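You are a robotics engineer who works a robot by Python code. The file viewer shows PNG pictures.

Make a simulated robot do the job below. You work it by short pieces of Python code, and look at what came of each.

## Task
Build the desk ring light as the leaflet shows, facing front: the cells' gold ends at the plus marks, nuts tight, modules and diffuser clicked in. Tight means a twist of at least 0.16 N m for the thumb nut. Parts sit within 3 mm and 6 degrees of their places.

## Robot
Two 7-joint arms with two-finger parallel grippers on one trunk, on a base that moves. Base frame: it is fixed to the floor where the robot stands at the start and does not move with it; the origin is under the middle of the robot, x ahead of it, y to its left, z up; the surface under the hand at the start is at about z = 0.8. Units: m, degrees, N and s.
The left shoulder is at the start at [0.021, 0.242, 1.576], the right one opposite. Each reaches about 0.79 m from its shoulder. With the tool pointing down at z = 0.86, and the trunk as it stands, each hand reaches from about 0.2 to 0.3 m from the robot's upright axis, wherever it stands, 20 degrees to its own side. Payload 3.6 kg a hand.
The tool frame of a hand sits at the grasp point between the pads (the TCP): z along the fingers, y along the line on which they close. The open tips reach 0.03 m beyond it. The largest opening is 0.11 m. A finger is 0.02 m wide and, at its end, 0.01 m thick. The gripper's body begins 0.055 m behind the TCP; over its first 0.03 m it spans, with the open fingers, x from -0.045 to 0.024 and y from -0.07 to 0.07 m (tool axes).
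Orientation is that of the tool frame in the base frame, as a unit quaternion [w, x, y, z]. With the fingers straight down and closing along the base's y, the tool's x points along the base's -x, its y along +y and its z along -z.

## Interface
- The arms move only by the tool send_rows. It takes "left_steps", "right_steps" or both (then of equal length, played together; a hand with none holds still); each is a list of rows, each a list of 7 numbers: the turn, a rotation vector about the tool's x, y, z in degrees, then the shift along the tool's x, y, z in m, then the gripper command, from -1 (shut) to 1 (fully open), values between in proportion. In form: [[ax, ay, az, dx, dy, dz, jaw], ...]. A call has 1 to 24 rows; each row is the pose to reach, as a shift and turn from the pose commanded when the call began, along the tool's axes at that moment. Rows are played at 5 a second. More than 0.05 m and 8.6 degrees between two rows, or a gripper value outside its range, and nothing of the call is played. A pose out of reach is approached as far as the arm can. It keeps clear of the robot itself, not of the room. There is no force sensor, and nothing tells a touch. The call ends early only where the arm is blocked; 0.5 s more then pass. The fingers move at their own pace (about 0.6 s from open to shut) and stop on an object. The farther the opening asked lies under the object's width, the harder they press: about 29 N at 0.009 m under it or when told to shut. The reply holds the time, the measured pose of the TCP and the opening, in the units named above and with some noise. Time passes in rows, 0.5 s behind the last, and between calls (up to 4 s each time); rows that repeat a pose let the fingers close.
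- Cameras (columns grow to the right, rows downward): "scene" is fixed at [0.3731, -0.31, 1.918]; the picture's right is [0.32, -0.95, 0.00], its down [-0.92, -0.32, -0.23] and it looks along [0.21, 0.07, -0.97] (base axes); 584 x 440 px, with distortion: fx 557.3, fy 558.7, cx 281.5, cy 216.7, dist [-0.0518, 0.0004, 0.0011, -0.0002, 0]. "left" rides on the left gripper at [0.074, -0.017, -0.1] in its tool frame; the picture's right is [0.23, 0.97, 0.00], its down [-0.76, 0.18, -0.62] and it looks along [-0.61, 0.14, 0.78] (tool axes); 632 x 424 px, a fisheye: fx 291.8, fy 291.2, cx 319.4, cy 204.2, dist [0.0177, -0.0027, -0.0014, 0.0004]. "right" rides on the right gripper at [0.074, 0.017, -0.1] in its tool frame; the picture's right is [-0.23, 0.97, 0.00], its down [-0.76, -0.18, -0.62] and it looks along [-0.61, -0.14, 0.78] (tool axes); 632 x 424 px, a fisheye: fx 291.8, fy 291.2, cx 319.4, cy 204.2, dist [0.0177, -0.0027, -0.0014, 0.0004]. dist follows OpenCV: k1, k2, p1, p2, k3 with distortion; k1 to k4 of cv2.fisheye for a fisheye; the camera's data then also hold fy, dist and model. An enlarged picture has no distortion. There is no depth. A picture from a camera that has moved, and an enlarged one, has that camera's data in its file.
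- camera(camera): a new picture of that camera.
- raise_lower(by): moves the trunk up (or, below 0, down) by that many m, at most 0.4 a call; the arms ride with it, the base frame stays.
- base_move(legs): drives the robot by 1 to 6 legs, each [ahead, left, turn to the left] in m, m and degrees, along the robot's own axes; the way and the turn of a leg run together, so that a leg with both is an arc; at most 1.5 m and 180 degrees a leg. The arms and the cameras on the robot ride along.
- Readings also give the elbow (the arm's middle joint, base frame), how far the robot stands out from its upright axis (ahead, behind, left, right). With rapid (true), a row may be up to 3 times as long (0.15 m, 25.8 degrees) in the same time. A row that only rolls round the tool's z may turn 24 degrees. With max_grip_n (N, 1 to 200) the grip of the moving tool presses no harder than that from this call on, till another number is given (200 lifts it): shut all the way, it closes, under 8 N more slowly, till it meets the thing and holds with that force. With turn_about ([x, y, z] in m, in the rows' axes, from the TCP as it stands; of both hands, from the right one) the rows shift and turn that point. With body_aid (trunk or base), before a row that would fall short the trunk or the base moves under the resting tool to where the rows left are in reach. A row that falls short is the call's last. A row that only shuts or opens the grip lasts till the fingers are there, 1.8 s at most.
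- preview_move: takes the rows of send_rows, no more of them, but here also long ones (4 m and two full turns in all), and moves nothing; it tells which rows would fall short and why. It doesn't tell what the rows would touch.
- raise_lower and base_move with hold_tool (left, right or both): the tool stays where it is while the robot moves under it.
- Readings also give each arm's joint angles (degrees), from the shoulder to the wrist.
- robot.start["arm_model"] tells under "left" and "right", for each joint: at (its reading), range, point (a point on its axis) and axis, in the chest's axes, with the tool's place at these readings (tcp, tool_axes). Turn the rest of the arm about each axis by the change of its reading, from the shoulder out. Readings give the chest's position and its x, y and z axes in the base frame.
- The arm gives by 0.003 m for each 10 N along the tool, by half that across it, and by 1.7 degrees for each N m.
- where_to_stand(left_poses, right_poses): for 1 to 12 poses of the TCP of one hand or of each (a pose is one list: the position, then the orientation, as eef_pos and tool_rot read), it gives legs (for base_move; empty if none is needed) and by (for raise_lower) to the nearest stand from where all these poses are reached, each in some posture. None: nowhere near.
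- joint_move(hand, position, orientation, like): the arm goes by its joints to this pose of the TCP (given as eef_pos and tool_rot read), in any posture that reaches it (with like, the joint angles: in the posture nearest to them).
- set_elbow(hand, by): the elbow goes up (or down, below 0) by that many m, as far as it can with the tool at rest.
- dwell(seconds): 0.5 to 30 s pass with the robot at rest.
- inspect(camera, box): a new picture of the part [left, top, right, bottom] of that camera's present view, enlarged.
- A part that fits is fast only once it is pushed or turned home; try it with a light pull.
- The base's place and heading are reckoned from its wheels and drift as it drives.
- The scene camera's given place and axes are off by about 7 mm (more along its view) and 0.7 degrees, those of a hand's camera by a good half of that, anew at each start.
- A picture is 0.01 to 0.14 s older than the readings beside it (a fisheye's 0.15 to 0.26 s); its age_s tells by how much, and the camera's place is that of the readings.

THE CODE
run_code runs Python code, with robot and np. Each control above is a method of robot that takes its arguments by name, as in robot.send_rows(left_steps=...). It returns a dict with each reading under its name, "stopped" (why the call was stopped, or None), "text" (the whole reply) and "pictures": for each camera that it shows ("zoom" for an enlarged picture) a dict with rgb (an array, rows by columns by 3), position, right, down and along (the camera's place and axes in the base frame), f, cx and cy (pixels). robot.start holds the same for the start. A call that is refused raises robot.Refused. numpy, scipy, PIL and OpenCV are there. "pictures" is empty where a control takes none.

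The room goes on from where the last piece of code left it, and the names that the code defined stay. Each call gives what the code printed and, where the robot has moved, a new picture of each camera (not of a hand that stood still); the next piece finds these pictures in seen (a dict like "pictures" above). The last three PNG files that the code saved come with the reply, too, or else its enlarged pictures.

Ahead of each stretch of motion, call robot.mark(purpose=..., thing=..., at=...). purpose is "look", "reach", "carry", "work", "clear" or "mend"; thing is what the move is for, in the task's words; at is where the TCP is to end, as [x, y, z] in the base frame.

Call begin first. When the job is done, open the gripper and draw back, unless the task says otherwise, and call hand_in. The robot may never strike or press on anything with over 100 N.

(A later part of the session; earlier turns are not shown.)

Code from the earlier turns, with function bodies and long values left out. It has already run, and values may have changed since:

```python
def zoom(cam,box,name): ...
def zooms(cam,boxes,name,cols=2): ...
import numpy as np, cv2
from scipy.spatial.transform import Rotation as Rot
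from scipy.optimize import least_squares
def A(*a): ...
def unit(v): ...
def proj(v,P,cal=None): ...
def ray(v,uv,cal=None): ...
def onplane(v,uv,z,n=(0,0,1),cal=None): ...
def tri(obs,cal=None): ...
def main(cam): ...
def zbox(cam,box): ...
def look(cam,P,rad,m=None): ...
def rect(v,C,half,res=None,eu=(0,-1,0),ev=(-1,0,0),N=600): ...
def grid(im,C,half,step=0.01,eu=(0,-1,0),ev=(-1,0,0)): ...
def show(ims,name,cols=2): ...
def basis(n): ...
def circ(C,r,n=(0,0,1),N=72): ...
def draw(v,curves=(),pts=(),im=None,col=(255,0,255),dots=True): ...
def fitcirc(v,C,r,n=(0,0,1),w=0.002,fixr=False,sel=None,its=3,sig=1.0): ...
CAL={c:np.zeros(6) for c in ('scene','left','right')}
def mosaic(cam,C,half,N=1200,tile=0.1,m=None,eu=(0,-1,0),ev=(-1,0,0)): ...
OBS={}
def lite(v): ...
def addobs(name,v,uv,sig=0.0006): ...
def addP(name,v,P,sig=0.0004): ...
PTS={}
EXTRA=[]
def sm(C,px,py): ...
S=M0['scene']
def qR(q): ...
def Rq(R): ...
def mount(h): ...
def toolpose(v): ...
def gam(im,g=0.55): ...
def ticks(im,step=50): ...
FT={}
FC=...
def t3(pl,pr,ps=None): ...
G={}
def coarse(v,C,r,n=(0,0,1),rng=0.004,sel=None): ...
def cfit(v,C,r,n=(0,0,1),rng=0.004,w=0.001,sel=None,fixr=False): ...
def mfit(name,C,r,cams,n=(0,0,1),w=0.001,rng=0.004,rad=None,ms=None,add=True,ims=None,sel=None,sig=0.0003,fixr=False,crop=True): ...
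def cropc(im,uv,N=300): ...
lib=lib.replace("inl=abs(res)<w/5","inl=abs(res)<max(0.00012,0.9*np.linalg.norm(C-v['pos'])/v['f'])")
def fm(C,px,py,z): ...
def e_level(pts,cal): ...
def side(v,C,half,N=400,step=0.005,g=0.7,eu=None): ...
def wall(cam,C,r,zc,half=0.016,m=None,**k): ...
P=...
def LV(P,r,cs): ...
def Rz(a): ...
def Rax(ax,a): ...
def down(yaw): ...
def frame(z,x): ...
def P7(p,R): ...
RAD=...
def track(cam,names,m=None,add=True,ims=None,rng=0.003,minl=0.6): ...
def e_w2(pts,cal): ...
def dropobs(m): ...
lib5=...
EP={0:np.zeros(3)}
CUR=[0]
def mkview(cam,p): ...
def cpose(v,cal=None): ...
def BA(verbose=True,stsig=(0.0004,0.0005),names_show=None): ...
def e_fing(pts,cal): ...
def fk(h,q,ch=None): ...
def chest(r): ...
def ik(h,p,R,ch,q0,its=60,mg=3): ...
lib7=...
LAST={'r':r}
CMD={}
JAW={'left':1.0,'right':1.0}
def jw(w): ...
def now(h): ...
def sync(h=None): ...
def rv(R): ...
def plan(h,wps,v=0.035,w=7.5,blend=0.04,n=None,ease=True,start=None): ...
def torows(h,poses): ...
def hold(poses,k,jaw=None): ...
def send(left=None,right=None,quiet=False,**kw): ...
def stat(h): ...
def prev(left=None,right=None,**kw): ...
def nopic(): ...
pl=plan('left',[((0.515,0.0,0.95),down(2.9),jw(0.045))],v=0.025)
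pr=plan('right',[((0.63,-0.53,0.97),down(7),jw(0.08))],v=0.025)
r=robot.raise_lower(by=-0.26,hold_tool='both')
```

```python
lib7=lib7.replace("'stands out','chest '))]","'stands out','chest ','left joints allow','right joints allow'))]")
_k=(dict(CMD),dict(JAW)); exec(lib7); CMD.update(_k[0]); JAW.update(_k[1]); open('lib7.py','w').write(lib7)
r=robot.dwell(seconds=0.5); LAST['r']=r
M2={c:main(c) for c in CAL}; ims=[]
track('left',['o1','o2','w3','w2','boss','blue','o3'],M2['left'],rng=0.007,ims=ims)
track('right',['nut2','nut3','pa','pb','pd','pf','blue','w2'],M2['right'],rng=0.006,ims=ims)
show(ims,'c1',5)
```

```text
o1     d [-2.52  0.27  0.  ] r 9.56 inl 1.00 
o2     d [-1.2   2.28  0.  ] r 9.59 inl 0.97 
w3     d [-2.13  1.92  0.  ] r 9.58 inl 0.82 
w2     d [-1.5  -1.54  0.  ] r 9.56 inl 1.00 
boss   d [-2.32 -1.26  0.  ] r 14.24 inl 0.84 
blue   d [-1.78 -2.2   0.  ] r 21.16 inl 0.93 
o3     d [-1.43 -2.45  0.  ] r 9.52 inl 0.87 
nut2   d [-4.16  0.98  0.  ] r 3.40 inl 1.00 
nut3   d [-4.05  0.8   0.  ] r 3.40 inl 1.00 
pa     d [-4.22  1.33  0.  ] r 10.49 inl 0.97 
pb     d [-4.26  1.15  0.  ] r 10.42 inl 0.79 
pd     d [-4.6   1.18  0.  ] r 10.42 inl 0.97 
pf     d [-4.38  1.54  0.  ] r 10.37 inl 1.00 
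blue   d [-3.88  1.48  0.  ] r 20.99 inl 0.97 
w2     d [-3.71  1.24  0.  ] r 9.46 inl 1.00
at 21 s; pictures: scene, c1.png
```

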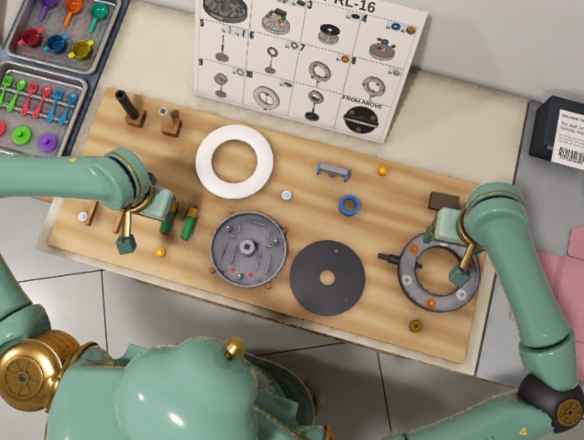

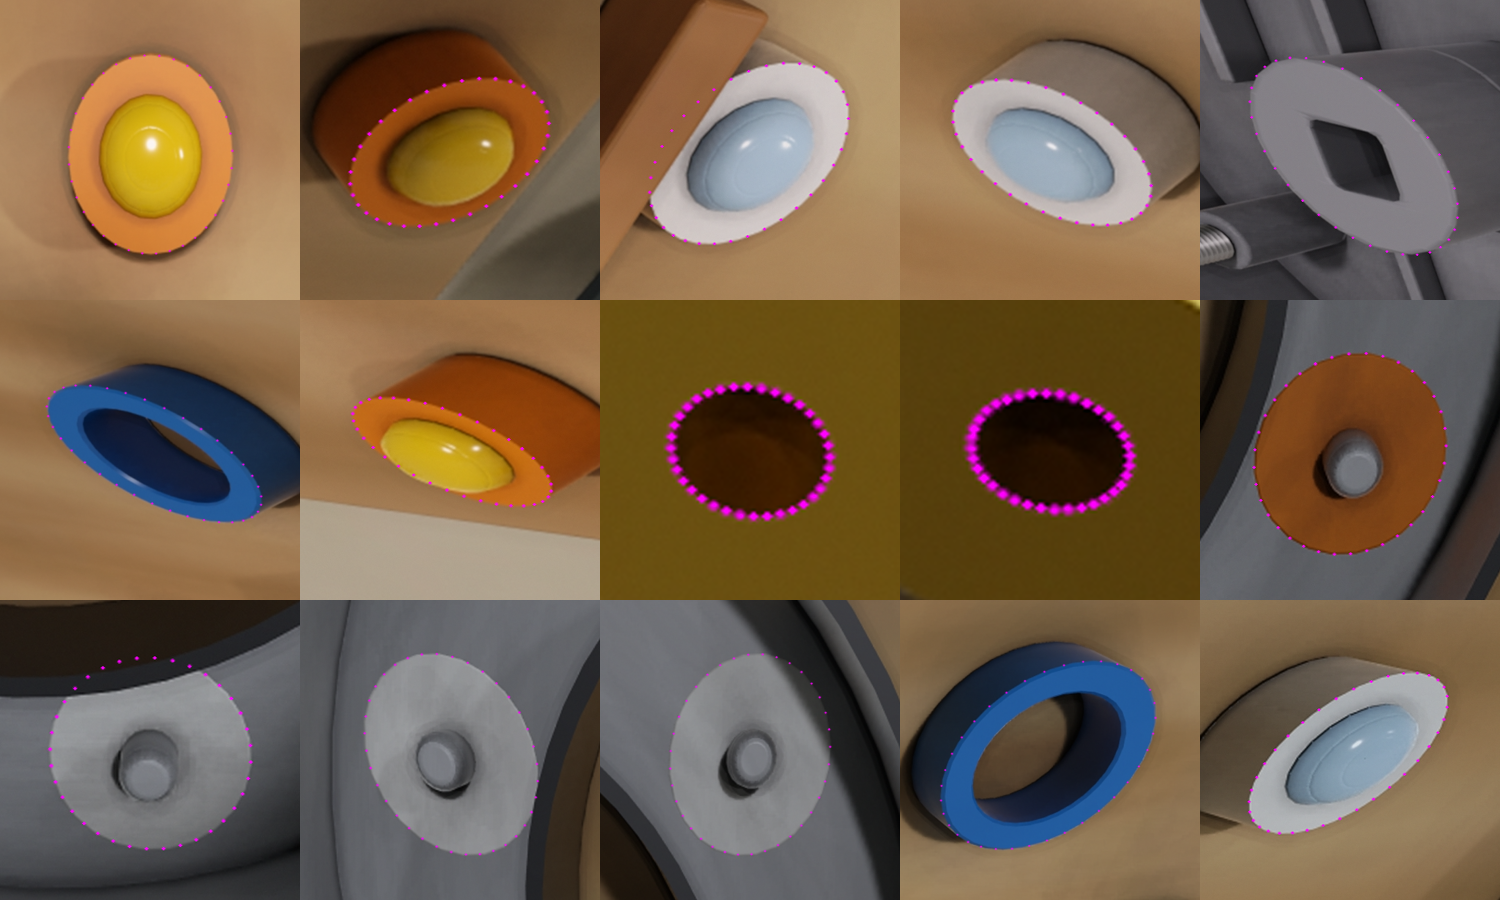

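```python
BA(stsig=(0.0005,0.0008))
sync()
m=M2['left']; B=PTS['boss']
C=A(0.533,-0.024,0.8205)
i1=grid(gam(rect(look('left',C,0.05,m),C,0.05,N=700),0.8),C,0.05,0.01)
C=A(B[0],B[1],0.8156)
i2=grid(gam(rect(look('left',C,0.08,m),C,0.08,N=700),0.7),C,0.08,0.01)
# finger profile in the plane x=+0.01 of the tool
p,R=now('left'); C=p+R@A(0.0097,0,-0.005); v=look('left',C,0.055,m)
i3=gam(rect(v,C,0.05,eu=R[:,1],ev=-R[:,2],N=700),0.6); i3=ticks(i3,70)
show([i1,i2,i3],'c1',2)
```

```text
epoch 0 [-3.   0.5] -0.105
scene [-0.18 -0.52  0.52] [0.1 0.5 5.4] sd [0.16 0.11 0.07] [2.2 3.1 1.8]
left [-0.07  0.31 -0.05] [4.4 1.3 6.3] sd [0.09 0.06 0.06] [0.2 0.5 1.7]
right [-0.47 -0.1  -0.16] [ 2.3 -1.1 -1.3] sd [0.08 0.08 0.06] [0.3 0.5 1.7]
 st right [ 0.352 -0.361  1.241] [-0.01 -0.    0.02] [-0.1 -0.2  0.2]
 st left [ 0.337 -0.021  1.263] [ 0.03 -0.    0.  ] [ 0.6 -0.4 -0.7]
 st right [ 0.351 -0.362  1.09 ] [-0.   -0.   -0.02] [0.3 0.4 0.7]
 st left [ 0.442 -0.022  1.053] [-0.02 -0.    0.  ] [-0.2  0.2 -1.3]
 st right [ 0.554 -0.521  1.07 ] [ 0.01 -0.   -0.  ] [ 0.2 -0.2  0.1]
 st left [ 0.338 -0.022  1.112] [-0.  0. -0.] [-0.8  0.2  0.7]
plusL   [ 0.4734 -0.1616  0.8174] sd [1.1 0.8 2.1] s0.1 r0.3 l0.2
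plusR   [ 0.4748 -0.1976  0.8173] sd [1.1 0.8 2.1] s0.3 r0.3 l0.3
fing    [0.0097 0.0558 0.0299] sd [0.1 0.6 0.7] 
boss    [ 0.52   -0.1775  0.8585] sd [1.  0.6 1.8] s0.1 l0.0 r0.1 r0.1 l0.0
blue    [ 0.6698 -0.3405  0.8262] sd [1.2 0.6 1.9] s0.1 r0.1 l0.0 r0.0
diffO   [ 0.685  -0.0892  0.8229] sd [1.3 0.7 2. ] s0.1 l0.0
o1      [ 0.4603 -0.0113  0.8216] sd [1.  0.8 1.9] s0.0 l0.1 r0.1 l0.0 r0.1 l0.0
o2      [0.5615 0.2036 0.8217] sd [1.2 1.1 1.9] s0.1 l0.0 l0.0
o3      [ 0.7618 -0.3844  0.8217] sd [1.3 0.7 1.9] s0.1 r0.1 l0.1
w1      [0.5515 0.0644 0.8217] sd [1.1 0.9 1.9] s0.1 l0.0 r0.1 l0.0 r0.1
w2      [ 0.65   -0.2138  0.8216] sd [1.2 0.6 1.9] s0.1 s0.1 l0.0 r0.1
w3      [0.478  0.1649 0.8217] sd [1.1 1.  1.9] l0.0 l0.0
nut1    [ 0.4812 -0.5321  0.8269] sd [1.1 0.8 1.9] s0.0 l0.0 r0.0
nut2    [ 0.7158 -0.5865  0.8269] sd [1.3 0.9 1.9] s0.0 l0.1 r0.1 l0.1 r0.0
nut3    [ 0.7667 -0.6059  0.8269] sd [1.4 0.9 1.9] s0.0 l0.1 r0.1 l0.0 r0.0
silv    [0.7139 0.0612 0.9059] sd [1.3 0.9 1.9] s0.1 l0.1 r0.1
pa      [ 0.6261 -0.4887  0.8163] sd [1.2 0.7 1.9] s0.0 r0.0 r0.0 r0.0
pb      [ 0.6611 -0.5421  0.8163] sd [1.2 0.8 1.9] s0.0 r0.0 r0.0
pc      [ 0.6323 -0.5993  0.8163] sd [1.2 0.9 1.9] s0.0 r0.0
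pd      [ 0.5684 -0.6028  0.8163] sd [1.2 0.9 1.9] s0.0 r0.0 r0.0
pe      [ 0.5334 -0.5493  0.8163] sd [1.1 0.8 1.9] s0.0 r0.0
pf      [ 0.5622 -0.4922  0.8163] sd [1.1 0.7 1.9] s0.1 r0.1 r0.0 r0.0
rms mm 0.1 max 0.32 plusR
at 21 s; pictures: c1.png
```

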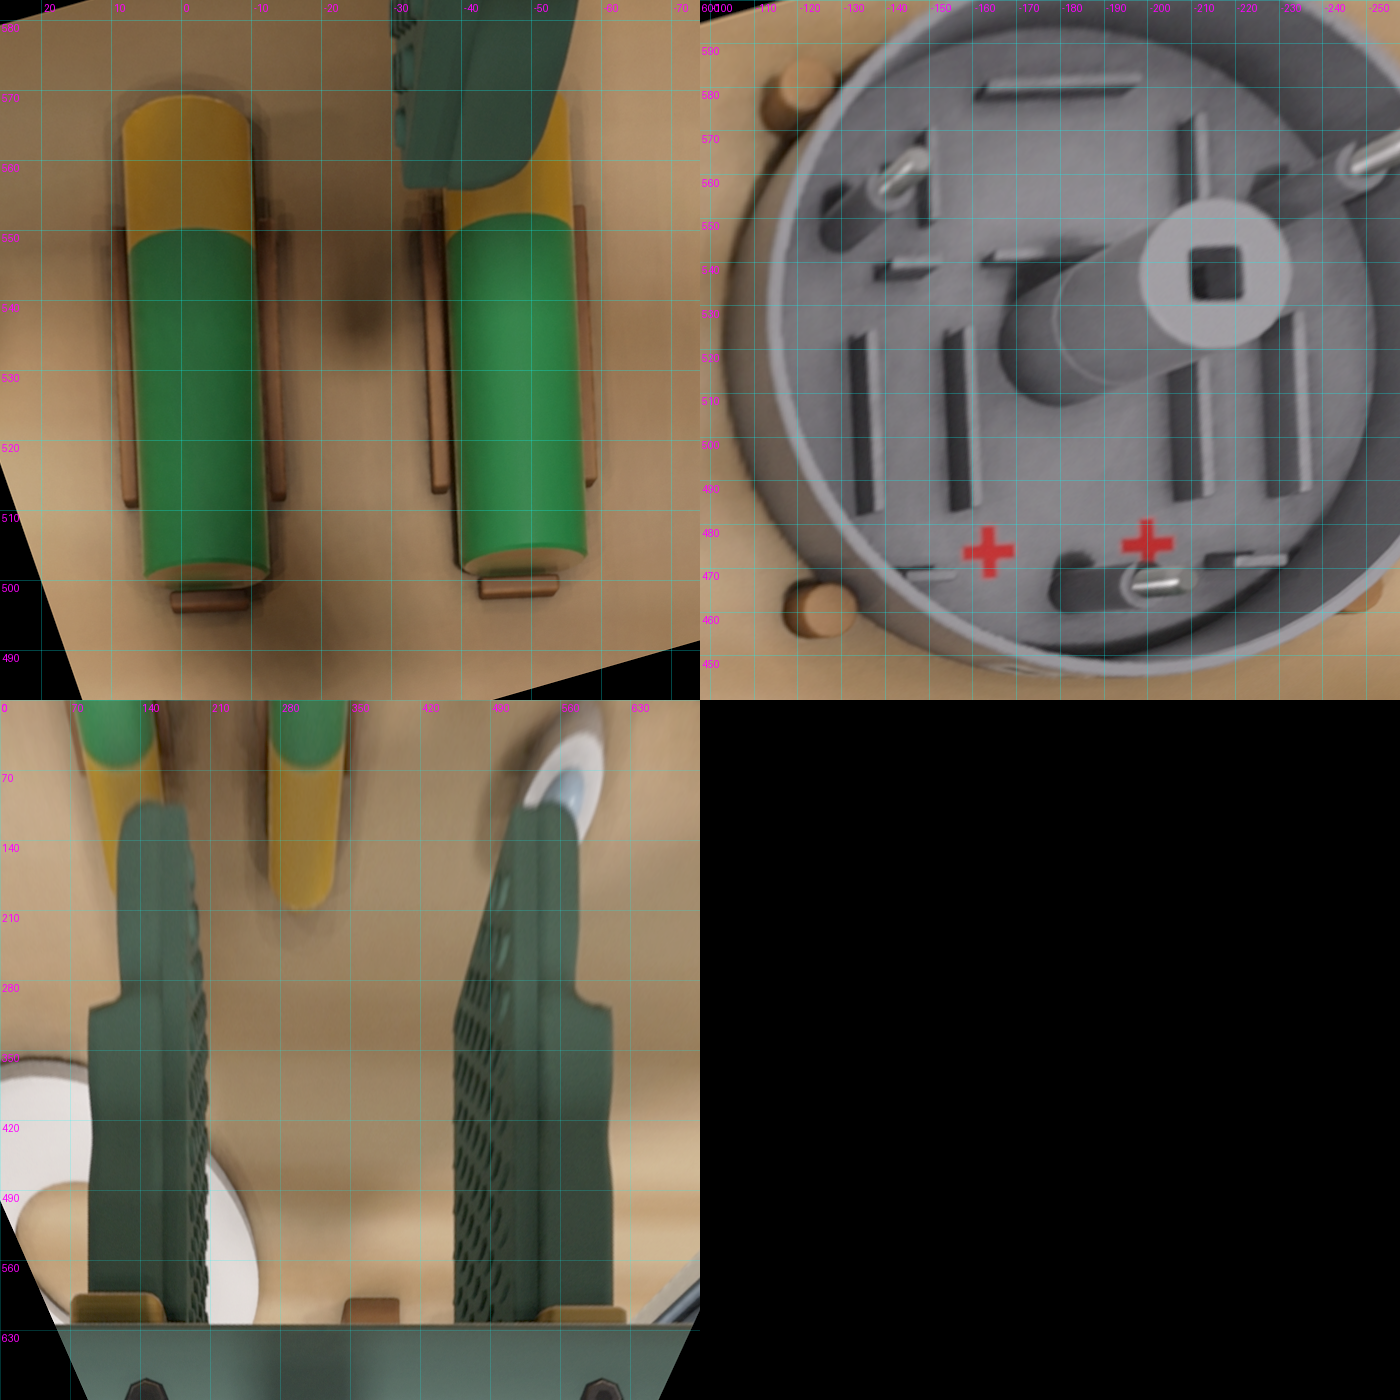

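```python
FT2={}; ims=[]
for h in ('left','right'):
    pt,Rt=toolpose(M2[h]); g=r[h+'_opening']/2
    for s in (-1,1):
        z=look(h,pt+Rt@A(0,s*(g+0.002),0.026),0.014,M2[h]); FT2[h,s]=z
        cs=[pt+Rt@A(sx*0.0097,s*(g+0.0008),0.0299) for sx in (1,-1)]; print(h,s,proj(z,np.array(cs)).round(1).tolist())
        ims.append(ticks(draw(z,pts=cs,im=gam(z['rgb']))))
show(ims,'ft')
```

```text
left -1 [[380.1, 147.5], [343.8, 436.6]]
left 1 [[337.5, 149.3], [242.5, 412.5]]
right -1 [[295.3, 157.9], [409.4, 397.1]]
right 1 [[257.5, 154.7], [278.7, 433.9]]
at 21 s; pictures: ft.png
```

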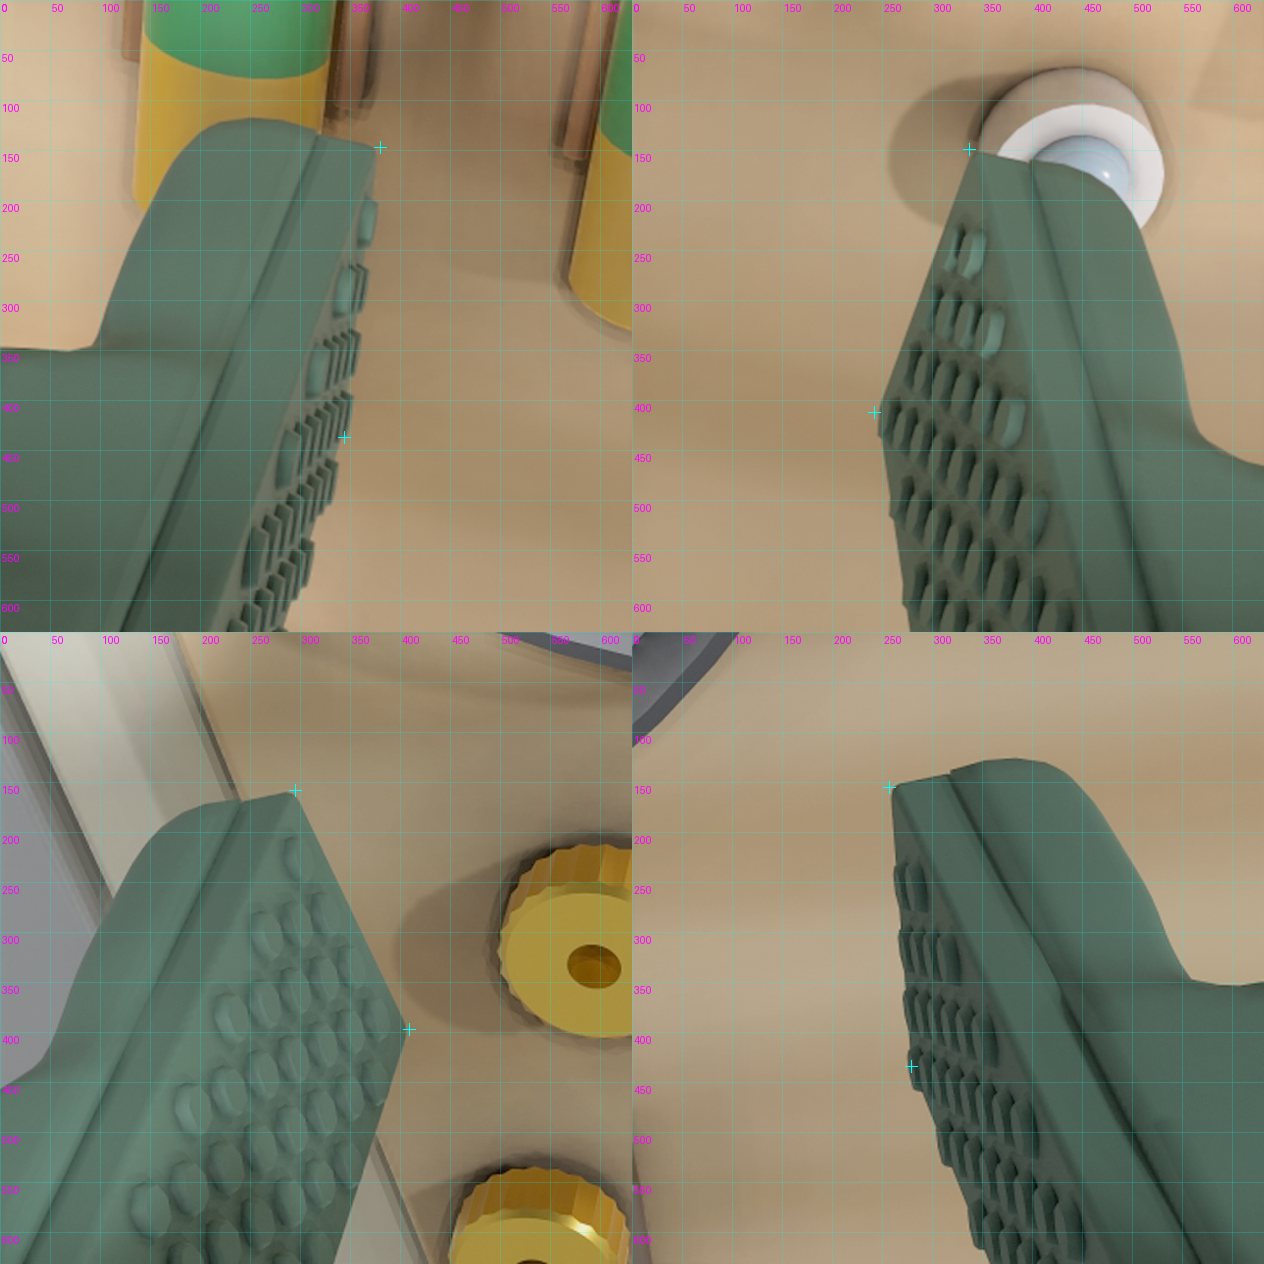

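```python
FO=[(FT[h,s],robot.start[h+'_opening'],s,sx,uv) for h,s,sx,uv in FC]
FO+=[(FT2[h,s],{'left':0.0447,'right':0.0795}[h],s,sx,uv) for h,s,sx,uv in [('left',-1,1,(377,146)),('left',1,1,(343,150)),('left',1,-1,(245,413)),('right',-1,1,(294,158)),('right',-1,-1,(408,397)),('right',1,1,(259,154))]]
PTS['fing']=A(.0097,.0008,.03)
def e_fing(pts,cal):
    g=pts['fing']; r=list((g-A(.01,.0006,.03))/[0.0007,0.0008,0.0005])
    for v,op,s,sx,uv in FO:
        v=dict(v); v['ep']=CUR[0]; pt,Rt=toolpose(v); r+=list((proj(v,pt+Rt@((g+A(0,op/2,0))*A(sx,s,1)),cal)-uv)/2.5)
    return np.array(r)
EXTRA[0]=e_fing
BA(stsig=(0.0005,0.0008),names_show=['fing','boss','plusL','plusR','o1','nut1','pa']); print(e_fing(PTS,CAL).round(1))
B=PTS['boss']; ims=[]
for n,a in (('sF',182.75),('sL',62.75),('sR',-57.25)):
    G[n]=mfit(n,B+Rz(a)@A(0.056,0,-0.0105),0.002,('scene','left','right'),ms=M2,ims=ims,rng=0.001,w=0.0005,add=False)
YB=2.75
def bl(u,w,z): return A(B[0],B[1],0)+Rz(YB)@A(u,w,z)
zf=PTS['plusL'][2]
ims2=[side(look('left',bl(-0.036,w,zf+0.003),0.012,M2['left']),bl(-0.036,w,zf+0.003),0.012,step=0.002,eu=Rz(YB)@A(1,0,0)) for w in (-0.0255+0.001,-0.0465+0.001)]
P=A(0.514,-0.0457+0.0107,zf); ims2.append(side(look('right',P,0.012,M2['right']),P,0.012,step=0.002,eu=Rz(YB)@A(1,0,0)))
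ims2.append(wall('left',G['sL'][0],0.003,B[2]-0.016,0.012,m=M2['left'],step=0.002))
show(ims,'c1',3); show(ims2,'c2',4)
```

```text
epoch 0 [-2.9  0.5] -0.108
scene [-0.2 -0.5  0.5] [-0.4  0.5  5.1] sd [0.16 0.11 0.05] [2.1 3.1 1.5]
left [-0.06  0.3  -0.07] [4.4 1.3 5.9] sd [0.09 0.06 0.04] [0.2 0.4 0.6]
right [-0.47 -0.11 -0.17] [ 2.4 -1.  -2.1] sd [0.08 0.07 0.05] [0.2 0.4 0.6]
 st right [ 0.352 -0.361  1.241] [-0.01 -0.    0.02] [ 0.  -0.2  0.1]
 st left [ 0.337 -0.021  1.263] [ 0.03  0.   -0.  ] [ 0.4 -0.4 -0.6]
 st right [ 0.351 -0.362  1.09 ] [-0.   -0.   -0.02] [0.4 0.3 0.7]
 st left [ 0.442 -0.022  1.053] [-0.02  0.   -0.  ] [-0.3  0.1 -1.1]
 st right [ 0.554 -0.521  1.07 ] [ 0.01 -0.   -0.  ] [ 0.3 -0.1  0.1]
 st left [ 0.338 -0.022  1.112] [-0.    0.   -0.01] [-0.9  0.2  0.8]
plusL   [ 0.473  -0.1616  0.818 ] sd [0.8 0.8 1.4] s0.1 r0.3 l0.2
plusR   [ 0.4745 -0.1976  0.818 ] sd [0.8 0.8 1.4] s0.3 r0.3 l0.3
fing    [0.0098 0.0011 0.03  ] sd [0.1 0.2 0.5] 
boss    [ 0.5197 -0.1775  0.8591] sd [0.7 0.6 0.9] s0.1 l0.0 r0.1 r0.1 l0.0
o1      [ 0.46   -0.0114  0.8223] sd [0.7 0.7 1. ] s0.0 l0.1 r0.1 l0.0 r0.1 l0.0
nut1    [ 0.4809 -0.5321  0.8276] sd [0.7 0.8 1.1] s0.0 l0.0 r0.0
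pa      [ 0.6257 -0.4886  0.817 ] sd [0.8 0.7 1. ] s0.0 r0.0 r0.0 r0.0
rms mm 0.09 max 0.32 plusR
[-0.4  0.6 -0.1  0.3 -0.  -0.2  1.   0.5 -0.2 -0.1 -0.4 -0.7 -0.3  0.7 -0.   0.1  0.7  0.  -1.  -0.3 -0.  -0.6 -0.1  0.4  0.1 -0.  -0.   0.1  0.1 -0.1  0.2]
Traceback (most recent call last):
  File "code36", line 14, in <module>
    G[n]=mfit(n,B+Rz(a)@A(0.056,0,-0.0105),0.002,('scene','left','right'),ms=M2,ims=ims,rng=0.001,w=0.0005,add=False)
         ~~~~^^^^^^^^^^^^^^^^^^^^^^^^^^^^^^^^^^^^^^^^^^^^^^^^^^^^^^^^^^^^^^^^^^^^^^^^^^^^^^^^^^^^^^^^^^^^^^^^^^^^^^^^
Refused: 637.0 is not a number from 0 to 632
at 21 s; pictures: 322_zoom.png, 323_zoom.png
```

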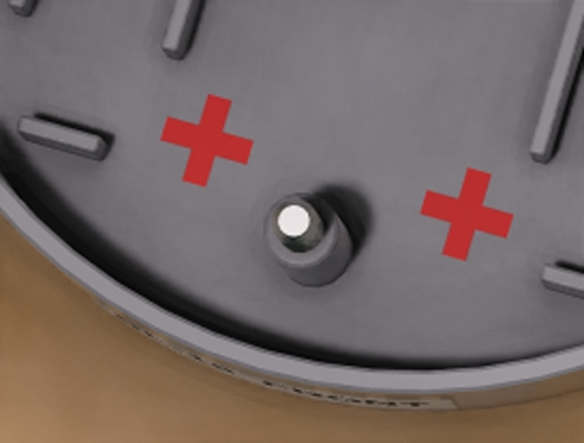

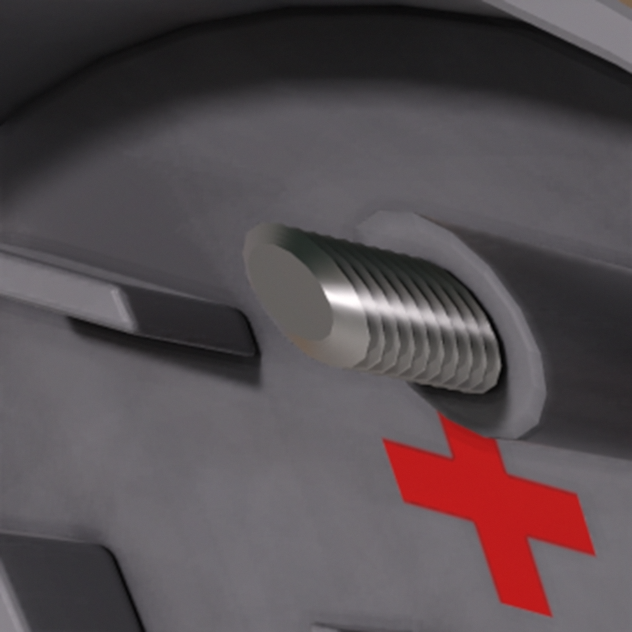

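```python
ims=[]
for n,a in (('sF',182.75),('sL',62.75),('sR',-57.25)):
    G[n]=mfit(n,B+Rz(a)@A(0.056,0,-0.0105),0.002,('scene','left'),ms=M2,ims=ims,rng=0.001,w=0.0005,add=True); PTS[n]=G[n][0]; RAD[n]=0.002
    d=G[n][0]-B; print(np.hypot(*d[:2]),np.degrees(np.arctan2(d[1],d[0])))
YB=2.75
def bl(u,w,z): return A(B[0],B[1],0)+Rz(YB)@A(u,w,z)
zf=PTS['plusL'][2]
ims2=[side(look('left',bl(-0.036,w,zf+0.003),0.012,M2['left']),bl(-0.036,w,zf+0.003),0.012,step=0.002,eu=Rz(YB)@A(1,0,0)) for w in (-0.0255+0.001,-0.0465+0.001)]
P=A(0.514,-0.0457-0.0117,zf); ims2.append(side(look('right',P,0.012,M2['right']),P,0.012,step=0.002,eu=Rz(YB)@A(1,0,0)))
ims2.append(wall('left',G['sL'][0],0.003,B[2]-0.016,0.012,m=M2['left'],step=0.002))
show(ims,'c1',6); show(ims2,'c2',4)
C=A(0.531,-0.024,0.823); m=M2['left']
i1=grid(gam(rect(look('left',C,0.05,m),C,0.05,N=700),0.8),C,0.05,0.01)
C=A(B[0],B[1],zf+0.005)
i2=grid(gam(rect(look('scene',C,0.07,S),C,0.07,N=700),0.8),C,0.07,0.01)
show([i1,i2],'c3')
```

```text
sF       [ 0.4636 -0.1798  0.8478] r [1.99 2.07] err [0.33, 0.33] inl [1.0, 0.36]
0.0561787227840014 -177.62837233934096
sL       [ 0.5453 -0.1277  0.8475] r [1.97 1.88] err [0.39, 0.39] inl [1.0, 0.46]
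0.0560353625441112 62.76495645834115
sR       [ 0.5502 -0.2244  0.8479] r [1.98 1.68] err [0.21, 0.21] inl [1.0, 0.42]
0.05599069360813746 -56.93242011378646
Traceback (most recent call last):
  File "code37", line 10, in <module>
    P=A(0.514,-0.0457-0.0117,zf); ims2.append(side(look('right',P,0.012,M2['right']),P,0.012,step=0.002,eu=Rz(YB)@A(1,0,0)))
                                                   ~~~~^^^^^^^^^^^^^^^^^^^^^^^^^^^^^
Refused: 658.0 is not a number from 0 to 632
at 21 s; pictures: 329_zoom.png, 330_zoom.png, 331_zoom.png
```

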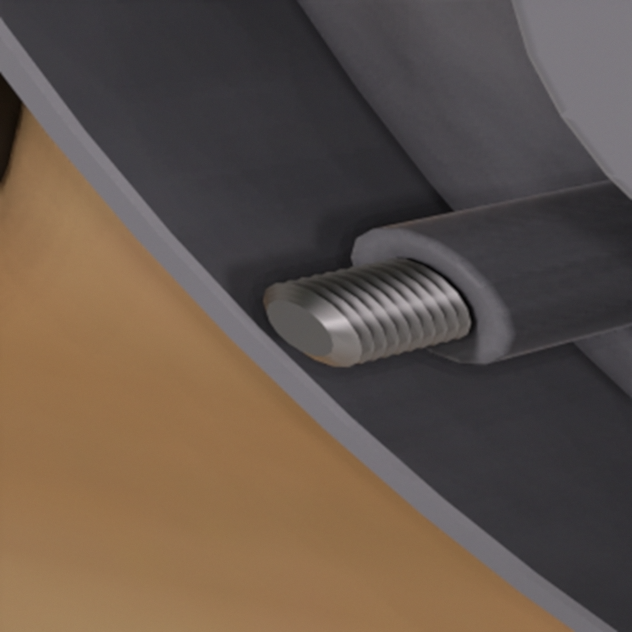

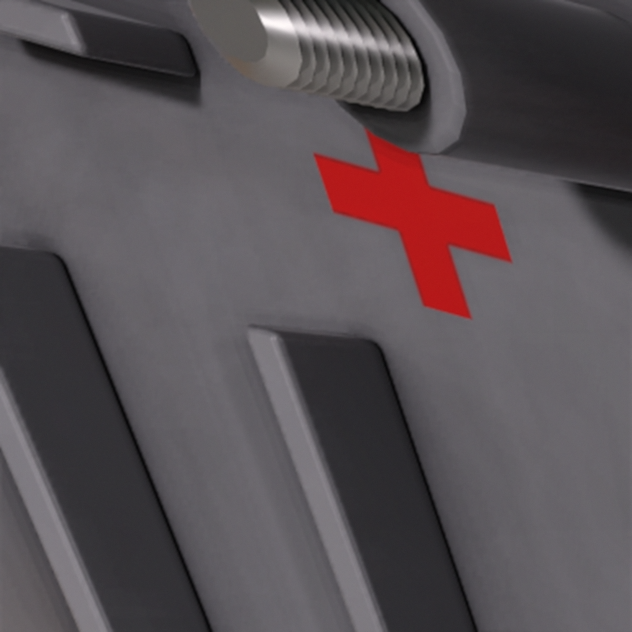

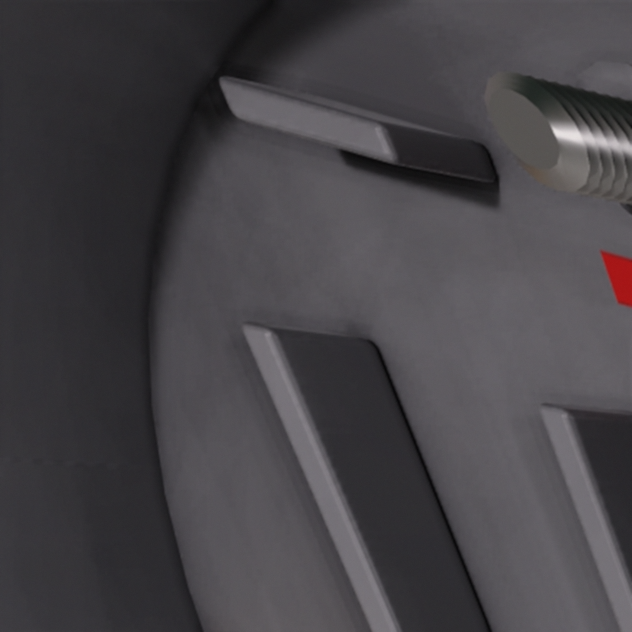

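```python
lib5=lib5.replace("EP={0:np.zeros(3)}; CUR=[0]\n_mk=mkview\n","").replace("    e=EP[v.get('ep',0)]\n","    s=STN.get(skey(v)) if cal is None else None\n    if s is not None: o=o+s[3:]; R=Rot.from_rotvec(s[:3]).as_matrix()@R\n    e=EP[v.get('ep',0)]\n")
lib5=lib5.replace("    for n,p in zip(names,P): PTS[n]=p.copy()\n","    for n,p in zip(names,P): PTS[n]=p.copy()\n    for k,j in st.items(): STN[k]=s[j].copy()\n")
lib5=lib5.replace("o,d=ray(w,uv,{c:np.zeros(6) for c in cams})","o,d=ray(w,uv,{c:np.zeros(6) for c in cams})")
lib5+=r'''
def skey(v): return (v['cam'],)+tuple(v['pos'].round(5))
'''
STN={}
exec(lib5); open('lib5.py','w').write(lib5)
lib=lib.replace("    return zbox(cam,box)\ndef rect","    if box[0]>=box[2] or box[1]>=box[3]: raise ValueError('out of view')\n    return zbox(cam,box)\ndef rect")
exec(lib[lib.index('def look'):lib.index('def rect')])
BA(stsig=(0.0005,0.0008),names_show=['sF','sL','sR','boss'])
B=PTS['boss']
ims2=[side(look('left',bl(-0.036,w,zf+0.003),0.012,M2['left']),bl(-0.036,w,zf+0.003),0.012,step=0.002,eu=Rz(YB)@A(1,0,0)) for w in (-0.0255+0.001,-0.0465+0.001)]
P=A(0.4985,-0.048,zf); ims2.append(side(look('left',P,0.012,M2['left']),P,0.012,step=0.002,eu=Rz(YB)@A(0,-1,0)))
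ims2.append(wall('left',PTS['sL'],0.003,B[2]-0.016,0.012,m=M2['left'],step=0.002))
show(ims2,'c2',4)
C=A(0.531,-0.024,0.8232); m=M2['left']
i1=grid(gam(rect(look('left',C,0.05,m),C,0.05,N=700),0.8),C,0.05,0.01)
i3=grid(gam(rect(look('scene',C,0.05,S),C,0.05,N=700),0.8),C,0.05,0.01)
C=A(B[0],B[1],zf+0.005)
i2=grid(gam(rect(look('scene',C,0.07,S),C,0.07,N=700),0.8),C,0.07,0.01)
show([i1,i3,i2],'c3')
```

```text
epoch 0 [-3.   0.5] -0.109
scene [-0.09 -0.49  0.49] [-0.6  2.6  5. ] sd [0.16 0.11 0.05] [2.1 3.  1.5]
left [-0.05  0.3  -0.08] [4.4 1.4 5.9] sd [0.09 0.06 0.04] [0.2 0.4 0.6]
right [-0.47 -0.12 -0.17] [ 2.4 -1.  -2.1] sd [0.08 0.07 0.05] [0.2 0.4 0.6]
 st right [ 0.352 -0.361  1.241] [-0.01 -0.    0.02] [-0.  -0.2  0.1]
 st left [ 0.337 -0.021  1.263] [ 0.03 -0.   -0.  ] [ 0.5 -0.3 -0.7]
 st right [ 0.351 -0.362  1.09 ] [-0.   -0.   -0.01] [0.3 0.3 0.7]
 st left [ 0.442 -0.022  1.053] [-0.02  0.    0.  ] [-0.3  0.2 -1.2]
 st right [ 0.554 -0.521  1.07 ] [ 0.01 -0.   -0.01] [ 0.3 -0.2  0.1]
 st left [ 0.338 -0.022  1.112] [-0.    0.   -0.01] [-0.9  0.2  0.8]
boss    [ 0.5197 -0.1775  0.8591] sd [0.7 0.6 0.9] s0.3 l0.0 r0.1 r0.1 l0.0
sF      [ 0.463  -0.1799  0.8465] sd [0.7 0.7 1. ] s0.9 l0.0
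sL      [ 0.5447 -0.1278  0.8462] sd [0.7 0.7 1. ] s1.1 l0.0
sR      [ 0.5502 -0.2244  0.8467] sd [0.7 0.7 1. ] s0.1 l0.0
rms mm 0.18 max 1.06 sL
at 21 s; pictures: c2.png, c3.png
```

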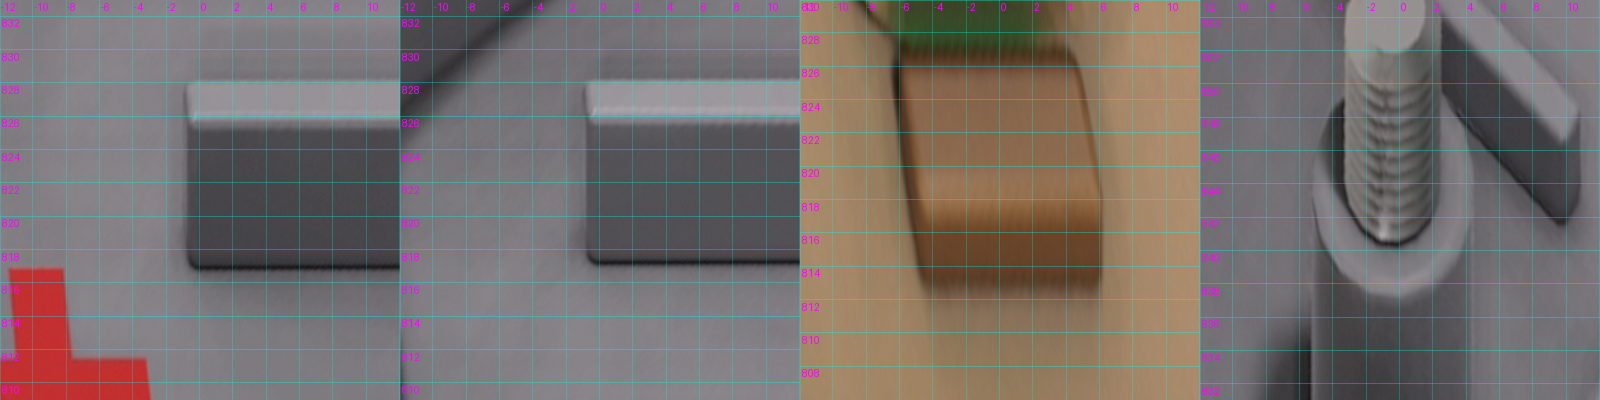

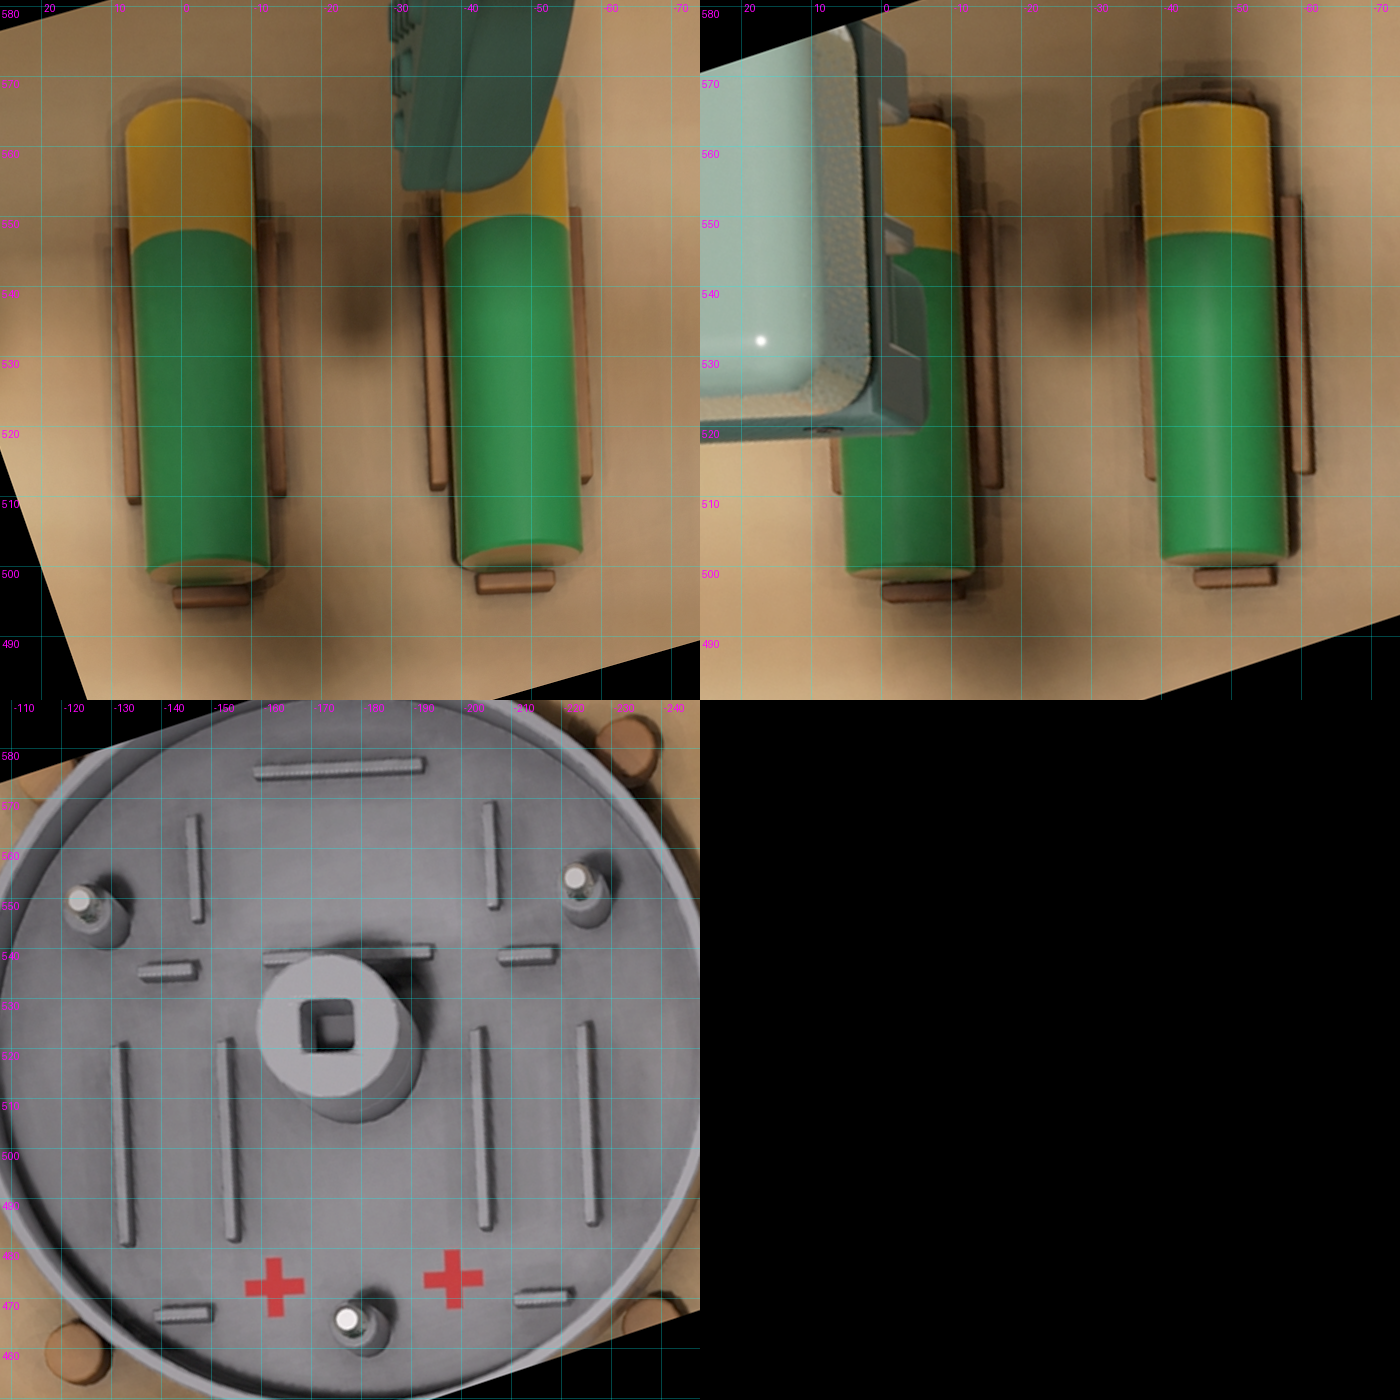

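```python
for n in ('sF','sL','sR'): OBS.pop(n); PTS.pop(n)
BA(stsig=(0.0005,0.0008),verbose=False); B=PTS['boss']; print(B)
for n,a in (('sF',182.75),('sL',62.75),('sR',-57.25)): G[n]=B+Rz(a)@A(0.056,0,-0.0105)
lib8=r'''
OFF={h:STN[skey(M2[h])][3:].copy() for h in ('left','right')}
def loc(h,names,m=None,add=True,rng=0.003,minl=0.7,ims=None,verbose=True):
    """offset of the hand's true place from its reading, from known landmarks"""
    m=m or main(h); k=skey(m); STN[k]=np.r_[0,0,0,OFF[h]]; ob=[]
    for n in names:
        try: v=look(h,PTS[n],RAD[n]*1.1+0.006,m); f=cfit(v,PTS[n],RAD[n],rng=rng)
        except Exception as e: continue
        if ims is not None: ims.append(cropc(draw(v,[circ(f[0],f[1],N=36)]),proj(v,circ(f[0],f[1]*1.3+0.002))))
        if f[2]>minl: ob.append((n,v,proj(v,f[0]),f[2]))
    if not ob: print('no landmarks'); return m
    def res(x):
        STN[k]=x; out=[x[:3]/0.0005,(x[3:]-OFF[h])/0.0015]
        for n,v,uv,_ in ob:
            o,d=ray(v,uv); q=PTS[n]-o; out.append((q-d*(q@d))/0.00012)
        return np.concatenate(out)
    o=least_squares(res,STN[k].copy(),x_scale=1e-3,loss='soft_l1',f_scale=2); e=res(o.x)[6:].reshape(-1,3)*0.12; OFF[h]=o.x[3:].copy()
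    if add:
        for n,v,uv,_ in ob: addobs(n,v,uv,0.0003)
    if verbose: print('loc',h,'off',(OFF[h]*1000).round(1),np.degrees(o.x[:3]).round(2),' '.join('%s %.2f'%(b[0],np.linalg.norm(x)) for b,x in zip(ob,e)))
    return m
def cam(h):
    m=main(h); STN.setdefault(skey(m),np.r_[0,0,0,OFF[h]]); return m
def true(h,m=None):
    m=m or cam(h); p,R=toolpose(m); s=STN[skey(m)]; return p+s[3:],Rot.from_rotvec(s[:3]).as_matrix()@R
def sync(h=None):
    for k in ([h] if h else ('left','right')): CMD[k]=true(k)
def stat(h):
    r=LAST['r']; p,R=true(h); print(h,'t',r['t'],'at',p,'err',((p-CMD[h][0])*1000).round(1),rv(R@CMD[h][1].T).round(2),'open',r[h+'_opening'],'q',r[h+'_joint angles'],'elb',r[h+'_elbow'])
def mark(purpose,thing,at): robot.mark(purpose=purpose,thing=thing,at=[round(float(a),4) for a in at])
UP=A(0,0,1)
'''
exec(lib8); open('lib8.py','w').write(lib8)
sync(); U=Rz(YB)@A(1,0,0); Wv=Rz(YB)@A(0,1,0)
cell1=A(0.5319,-0.0023,0.8232); cell2=A(0.5341,-0.0468,0.8232)
g1=cell1+U*0.008+UP*0.0273
mark('reach','cell',g1)
send(hold(plan('left',[(g1+UP*0.05,down(YB),jw(0.032)),(g1+UP*0.02,None,None)],v=0.02),1))
m=loc('left',['o1','o2','w3','w2','boss','blue','o3']); stat('left')
C=A(0.531,-0.024,0.8232)
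show([grid(gam(rect(look('left',C,0.05,m),C,0.05,N=700),0.8),C,0.05,0.01)],'c1')
```

```text
epoch 0 [-2.9  0.5] -0.108
scene [-0.2 -0.5  0.5] [-0.4  0.5  5.1] sd [0.16 0.11 0.05] [2.1 3.1 1.5]
left [-0.06  0.3  -0.07] [4.4 1.3 5.9] sd [0.09 0.06 0.04] [0.2 0.4 0.6]
right [-0.47 -0.11 -0.17] [ 2.4 -1.  -2.1] sd [0.08 0.07 0.05] [0.2 0.4 0.6]
rms mm 0.09 max 0.32 plusR
[ 0.5197 -0.1775  0.8591]
left t 23.2 at [ 0.5401 -0.003   0.8682] err [ 0.3 -1.1 -2.3] [ 0.04 -0.14 -0.1 ] open 0.0323 q [102.5, 54.9, -89.9, 126.9, 122.3, -108.5, 109.6] elb [0.423, 0.2636, 1.0636]
loc left off [-0.1  1.1  0.6] [0. 0. 0.] o2 0.05 w3 0.06 w2 0.02
left t 23.2 at [ 0.5404 -0.0021  0.8698] err [ 0.5 -0.2 -0.7] [ 0.04 -0.14 -0.09] open 0.0323 q [102.5, 54.9, -89.9, 126.9, 122.3, -108.5, 109.6] elb [0.423, 0.2636, 1.0636]
at 23 s; pictures: scene, left, c1.png
```

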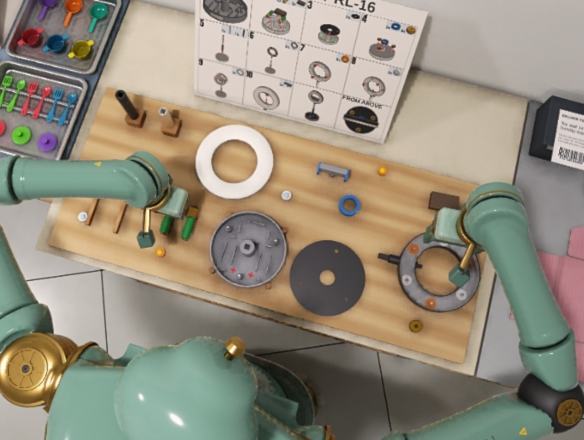

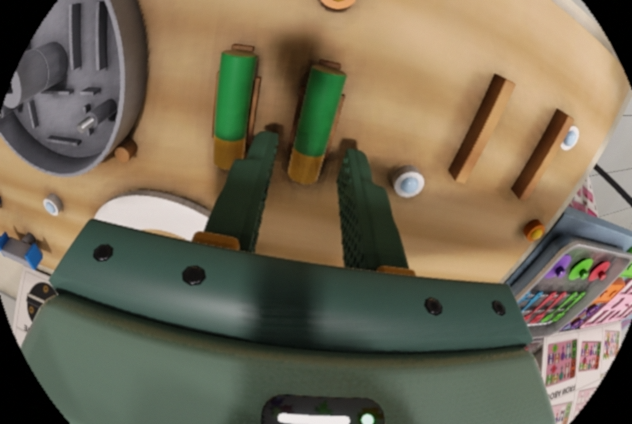

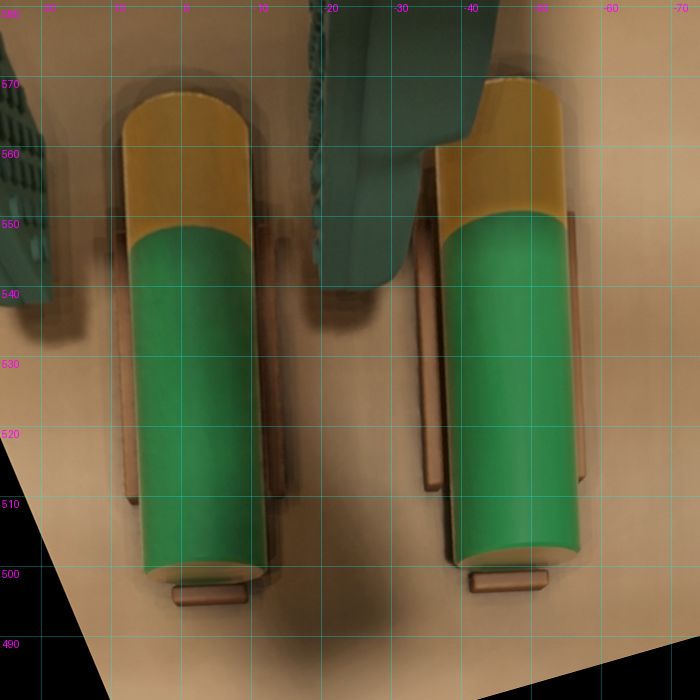

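```python
m_old=m; m=main('left'); print(m_old['pos'],m['pos'])
dropobs(m_old)
m=loc('left',['o2','w3','w2','w1','boss'],add=False); stat('left')
r=robot.dwell(seconds=0.5); LAST['r']=r
m=loc('left',['o2','w3','w2','w1','boss']); stat('left'); print(m['pos'],r['chest position'])
nopic()
```

```text
[ 0.4671 -0.0239  0.9691] [ 0.4671 -0.0239  0.9691]
loc left off [-0.   0.9  0.6] [0.02 0.01 0.01] o2 0.04 w3 0.12 w2 0.06 w1 0.14
left t 23.2 at [ 0.5404 -0.0023  0.8699] err [ 0.6 -0.4 -0.6] [ 0.06 -0.13 -0.08] open 0.0323 q [102.5, 54.9, -89.9, 126.9, 122.3, -108.5, 109.6] elb [0.423, 0.2636, 1.0636]
loc left off [-0.   0.9  0.7] [0.01 0.01 0.02] o2 0.05 w3 0.11 w2 0.06 w1 0.14
left t 23.7 at [ 0.5404 -0.0023  0.87  ] err [ 0.6 -0.3 -0.5] [ 0.06 -0.13 -0.07] open 0.0323 q [102.5, 54.9, -89.9, 126.9, 122.3, -108.5, 109.6] elb [0.4238, 0.2651, 1.0678]
[ 0.4671 -0.0239  0.9691] [0.2017, -0.216, 1.0777]
at 24 s; pictures: scene, x.png
```

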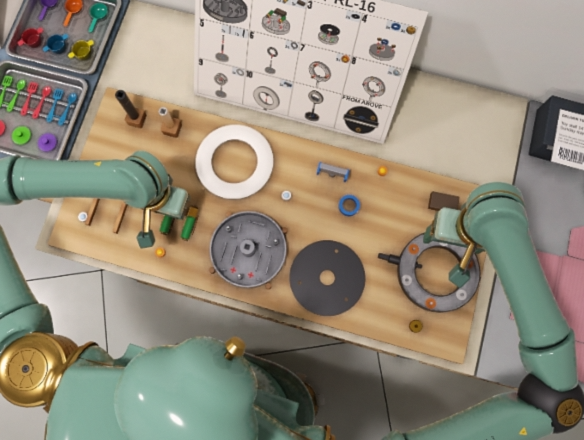

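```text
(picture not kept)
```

```python
sync('left')
ps=plan('left',[(g1,None,None)],v=0.008,n=3)
ps=hold(ps,1,jw(0.011)); ps=hold(ps,1)
send(ps)
m=loc('left',['o2','w3','w2','w1'],add=False); stat('left')
p,R=true('left',m)
v=look('left',cell1,0.045,m)
show([gam(v['rgb'],0.7)],'c1')
```

```text
left t 25.4 at [0.5395 0.0002 0.852 ] err [-0.4  2.1  1.5] [-0.03  0.16  0.07] open 0.017 q [99.6, 55.0, -90.4, 126.7, 118.5, -106.7, 108.6] elb [0.4213, 0.2657, 1.0558]
loc left off [-0.6 -0.6  0.4] [ 0.03  0.01 -0.02] o2 0.04 w3 0.04 w2 0.10 w1 0.07
left t 25.4 at [ 0.539  -0.0013  0.8516] err [-0.9  0.6  1.1] [-0.    0.17  0.05] open 0.017 q [99.6, 55.0, -90.4, 126.7, 118.5, -106.7, 108.6] elb [0.4213, 0.2657, 1.0558]
at 25 s; pictures: scene, left, c1.png
```

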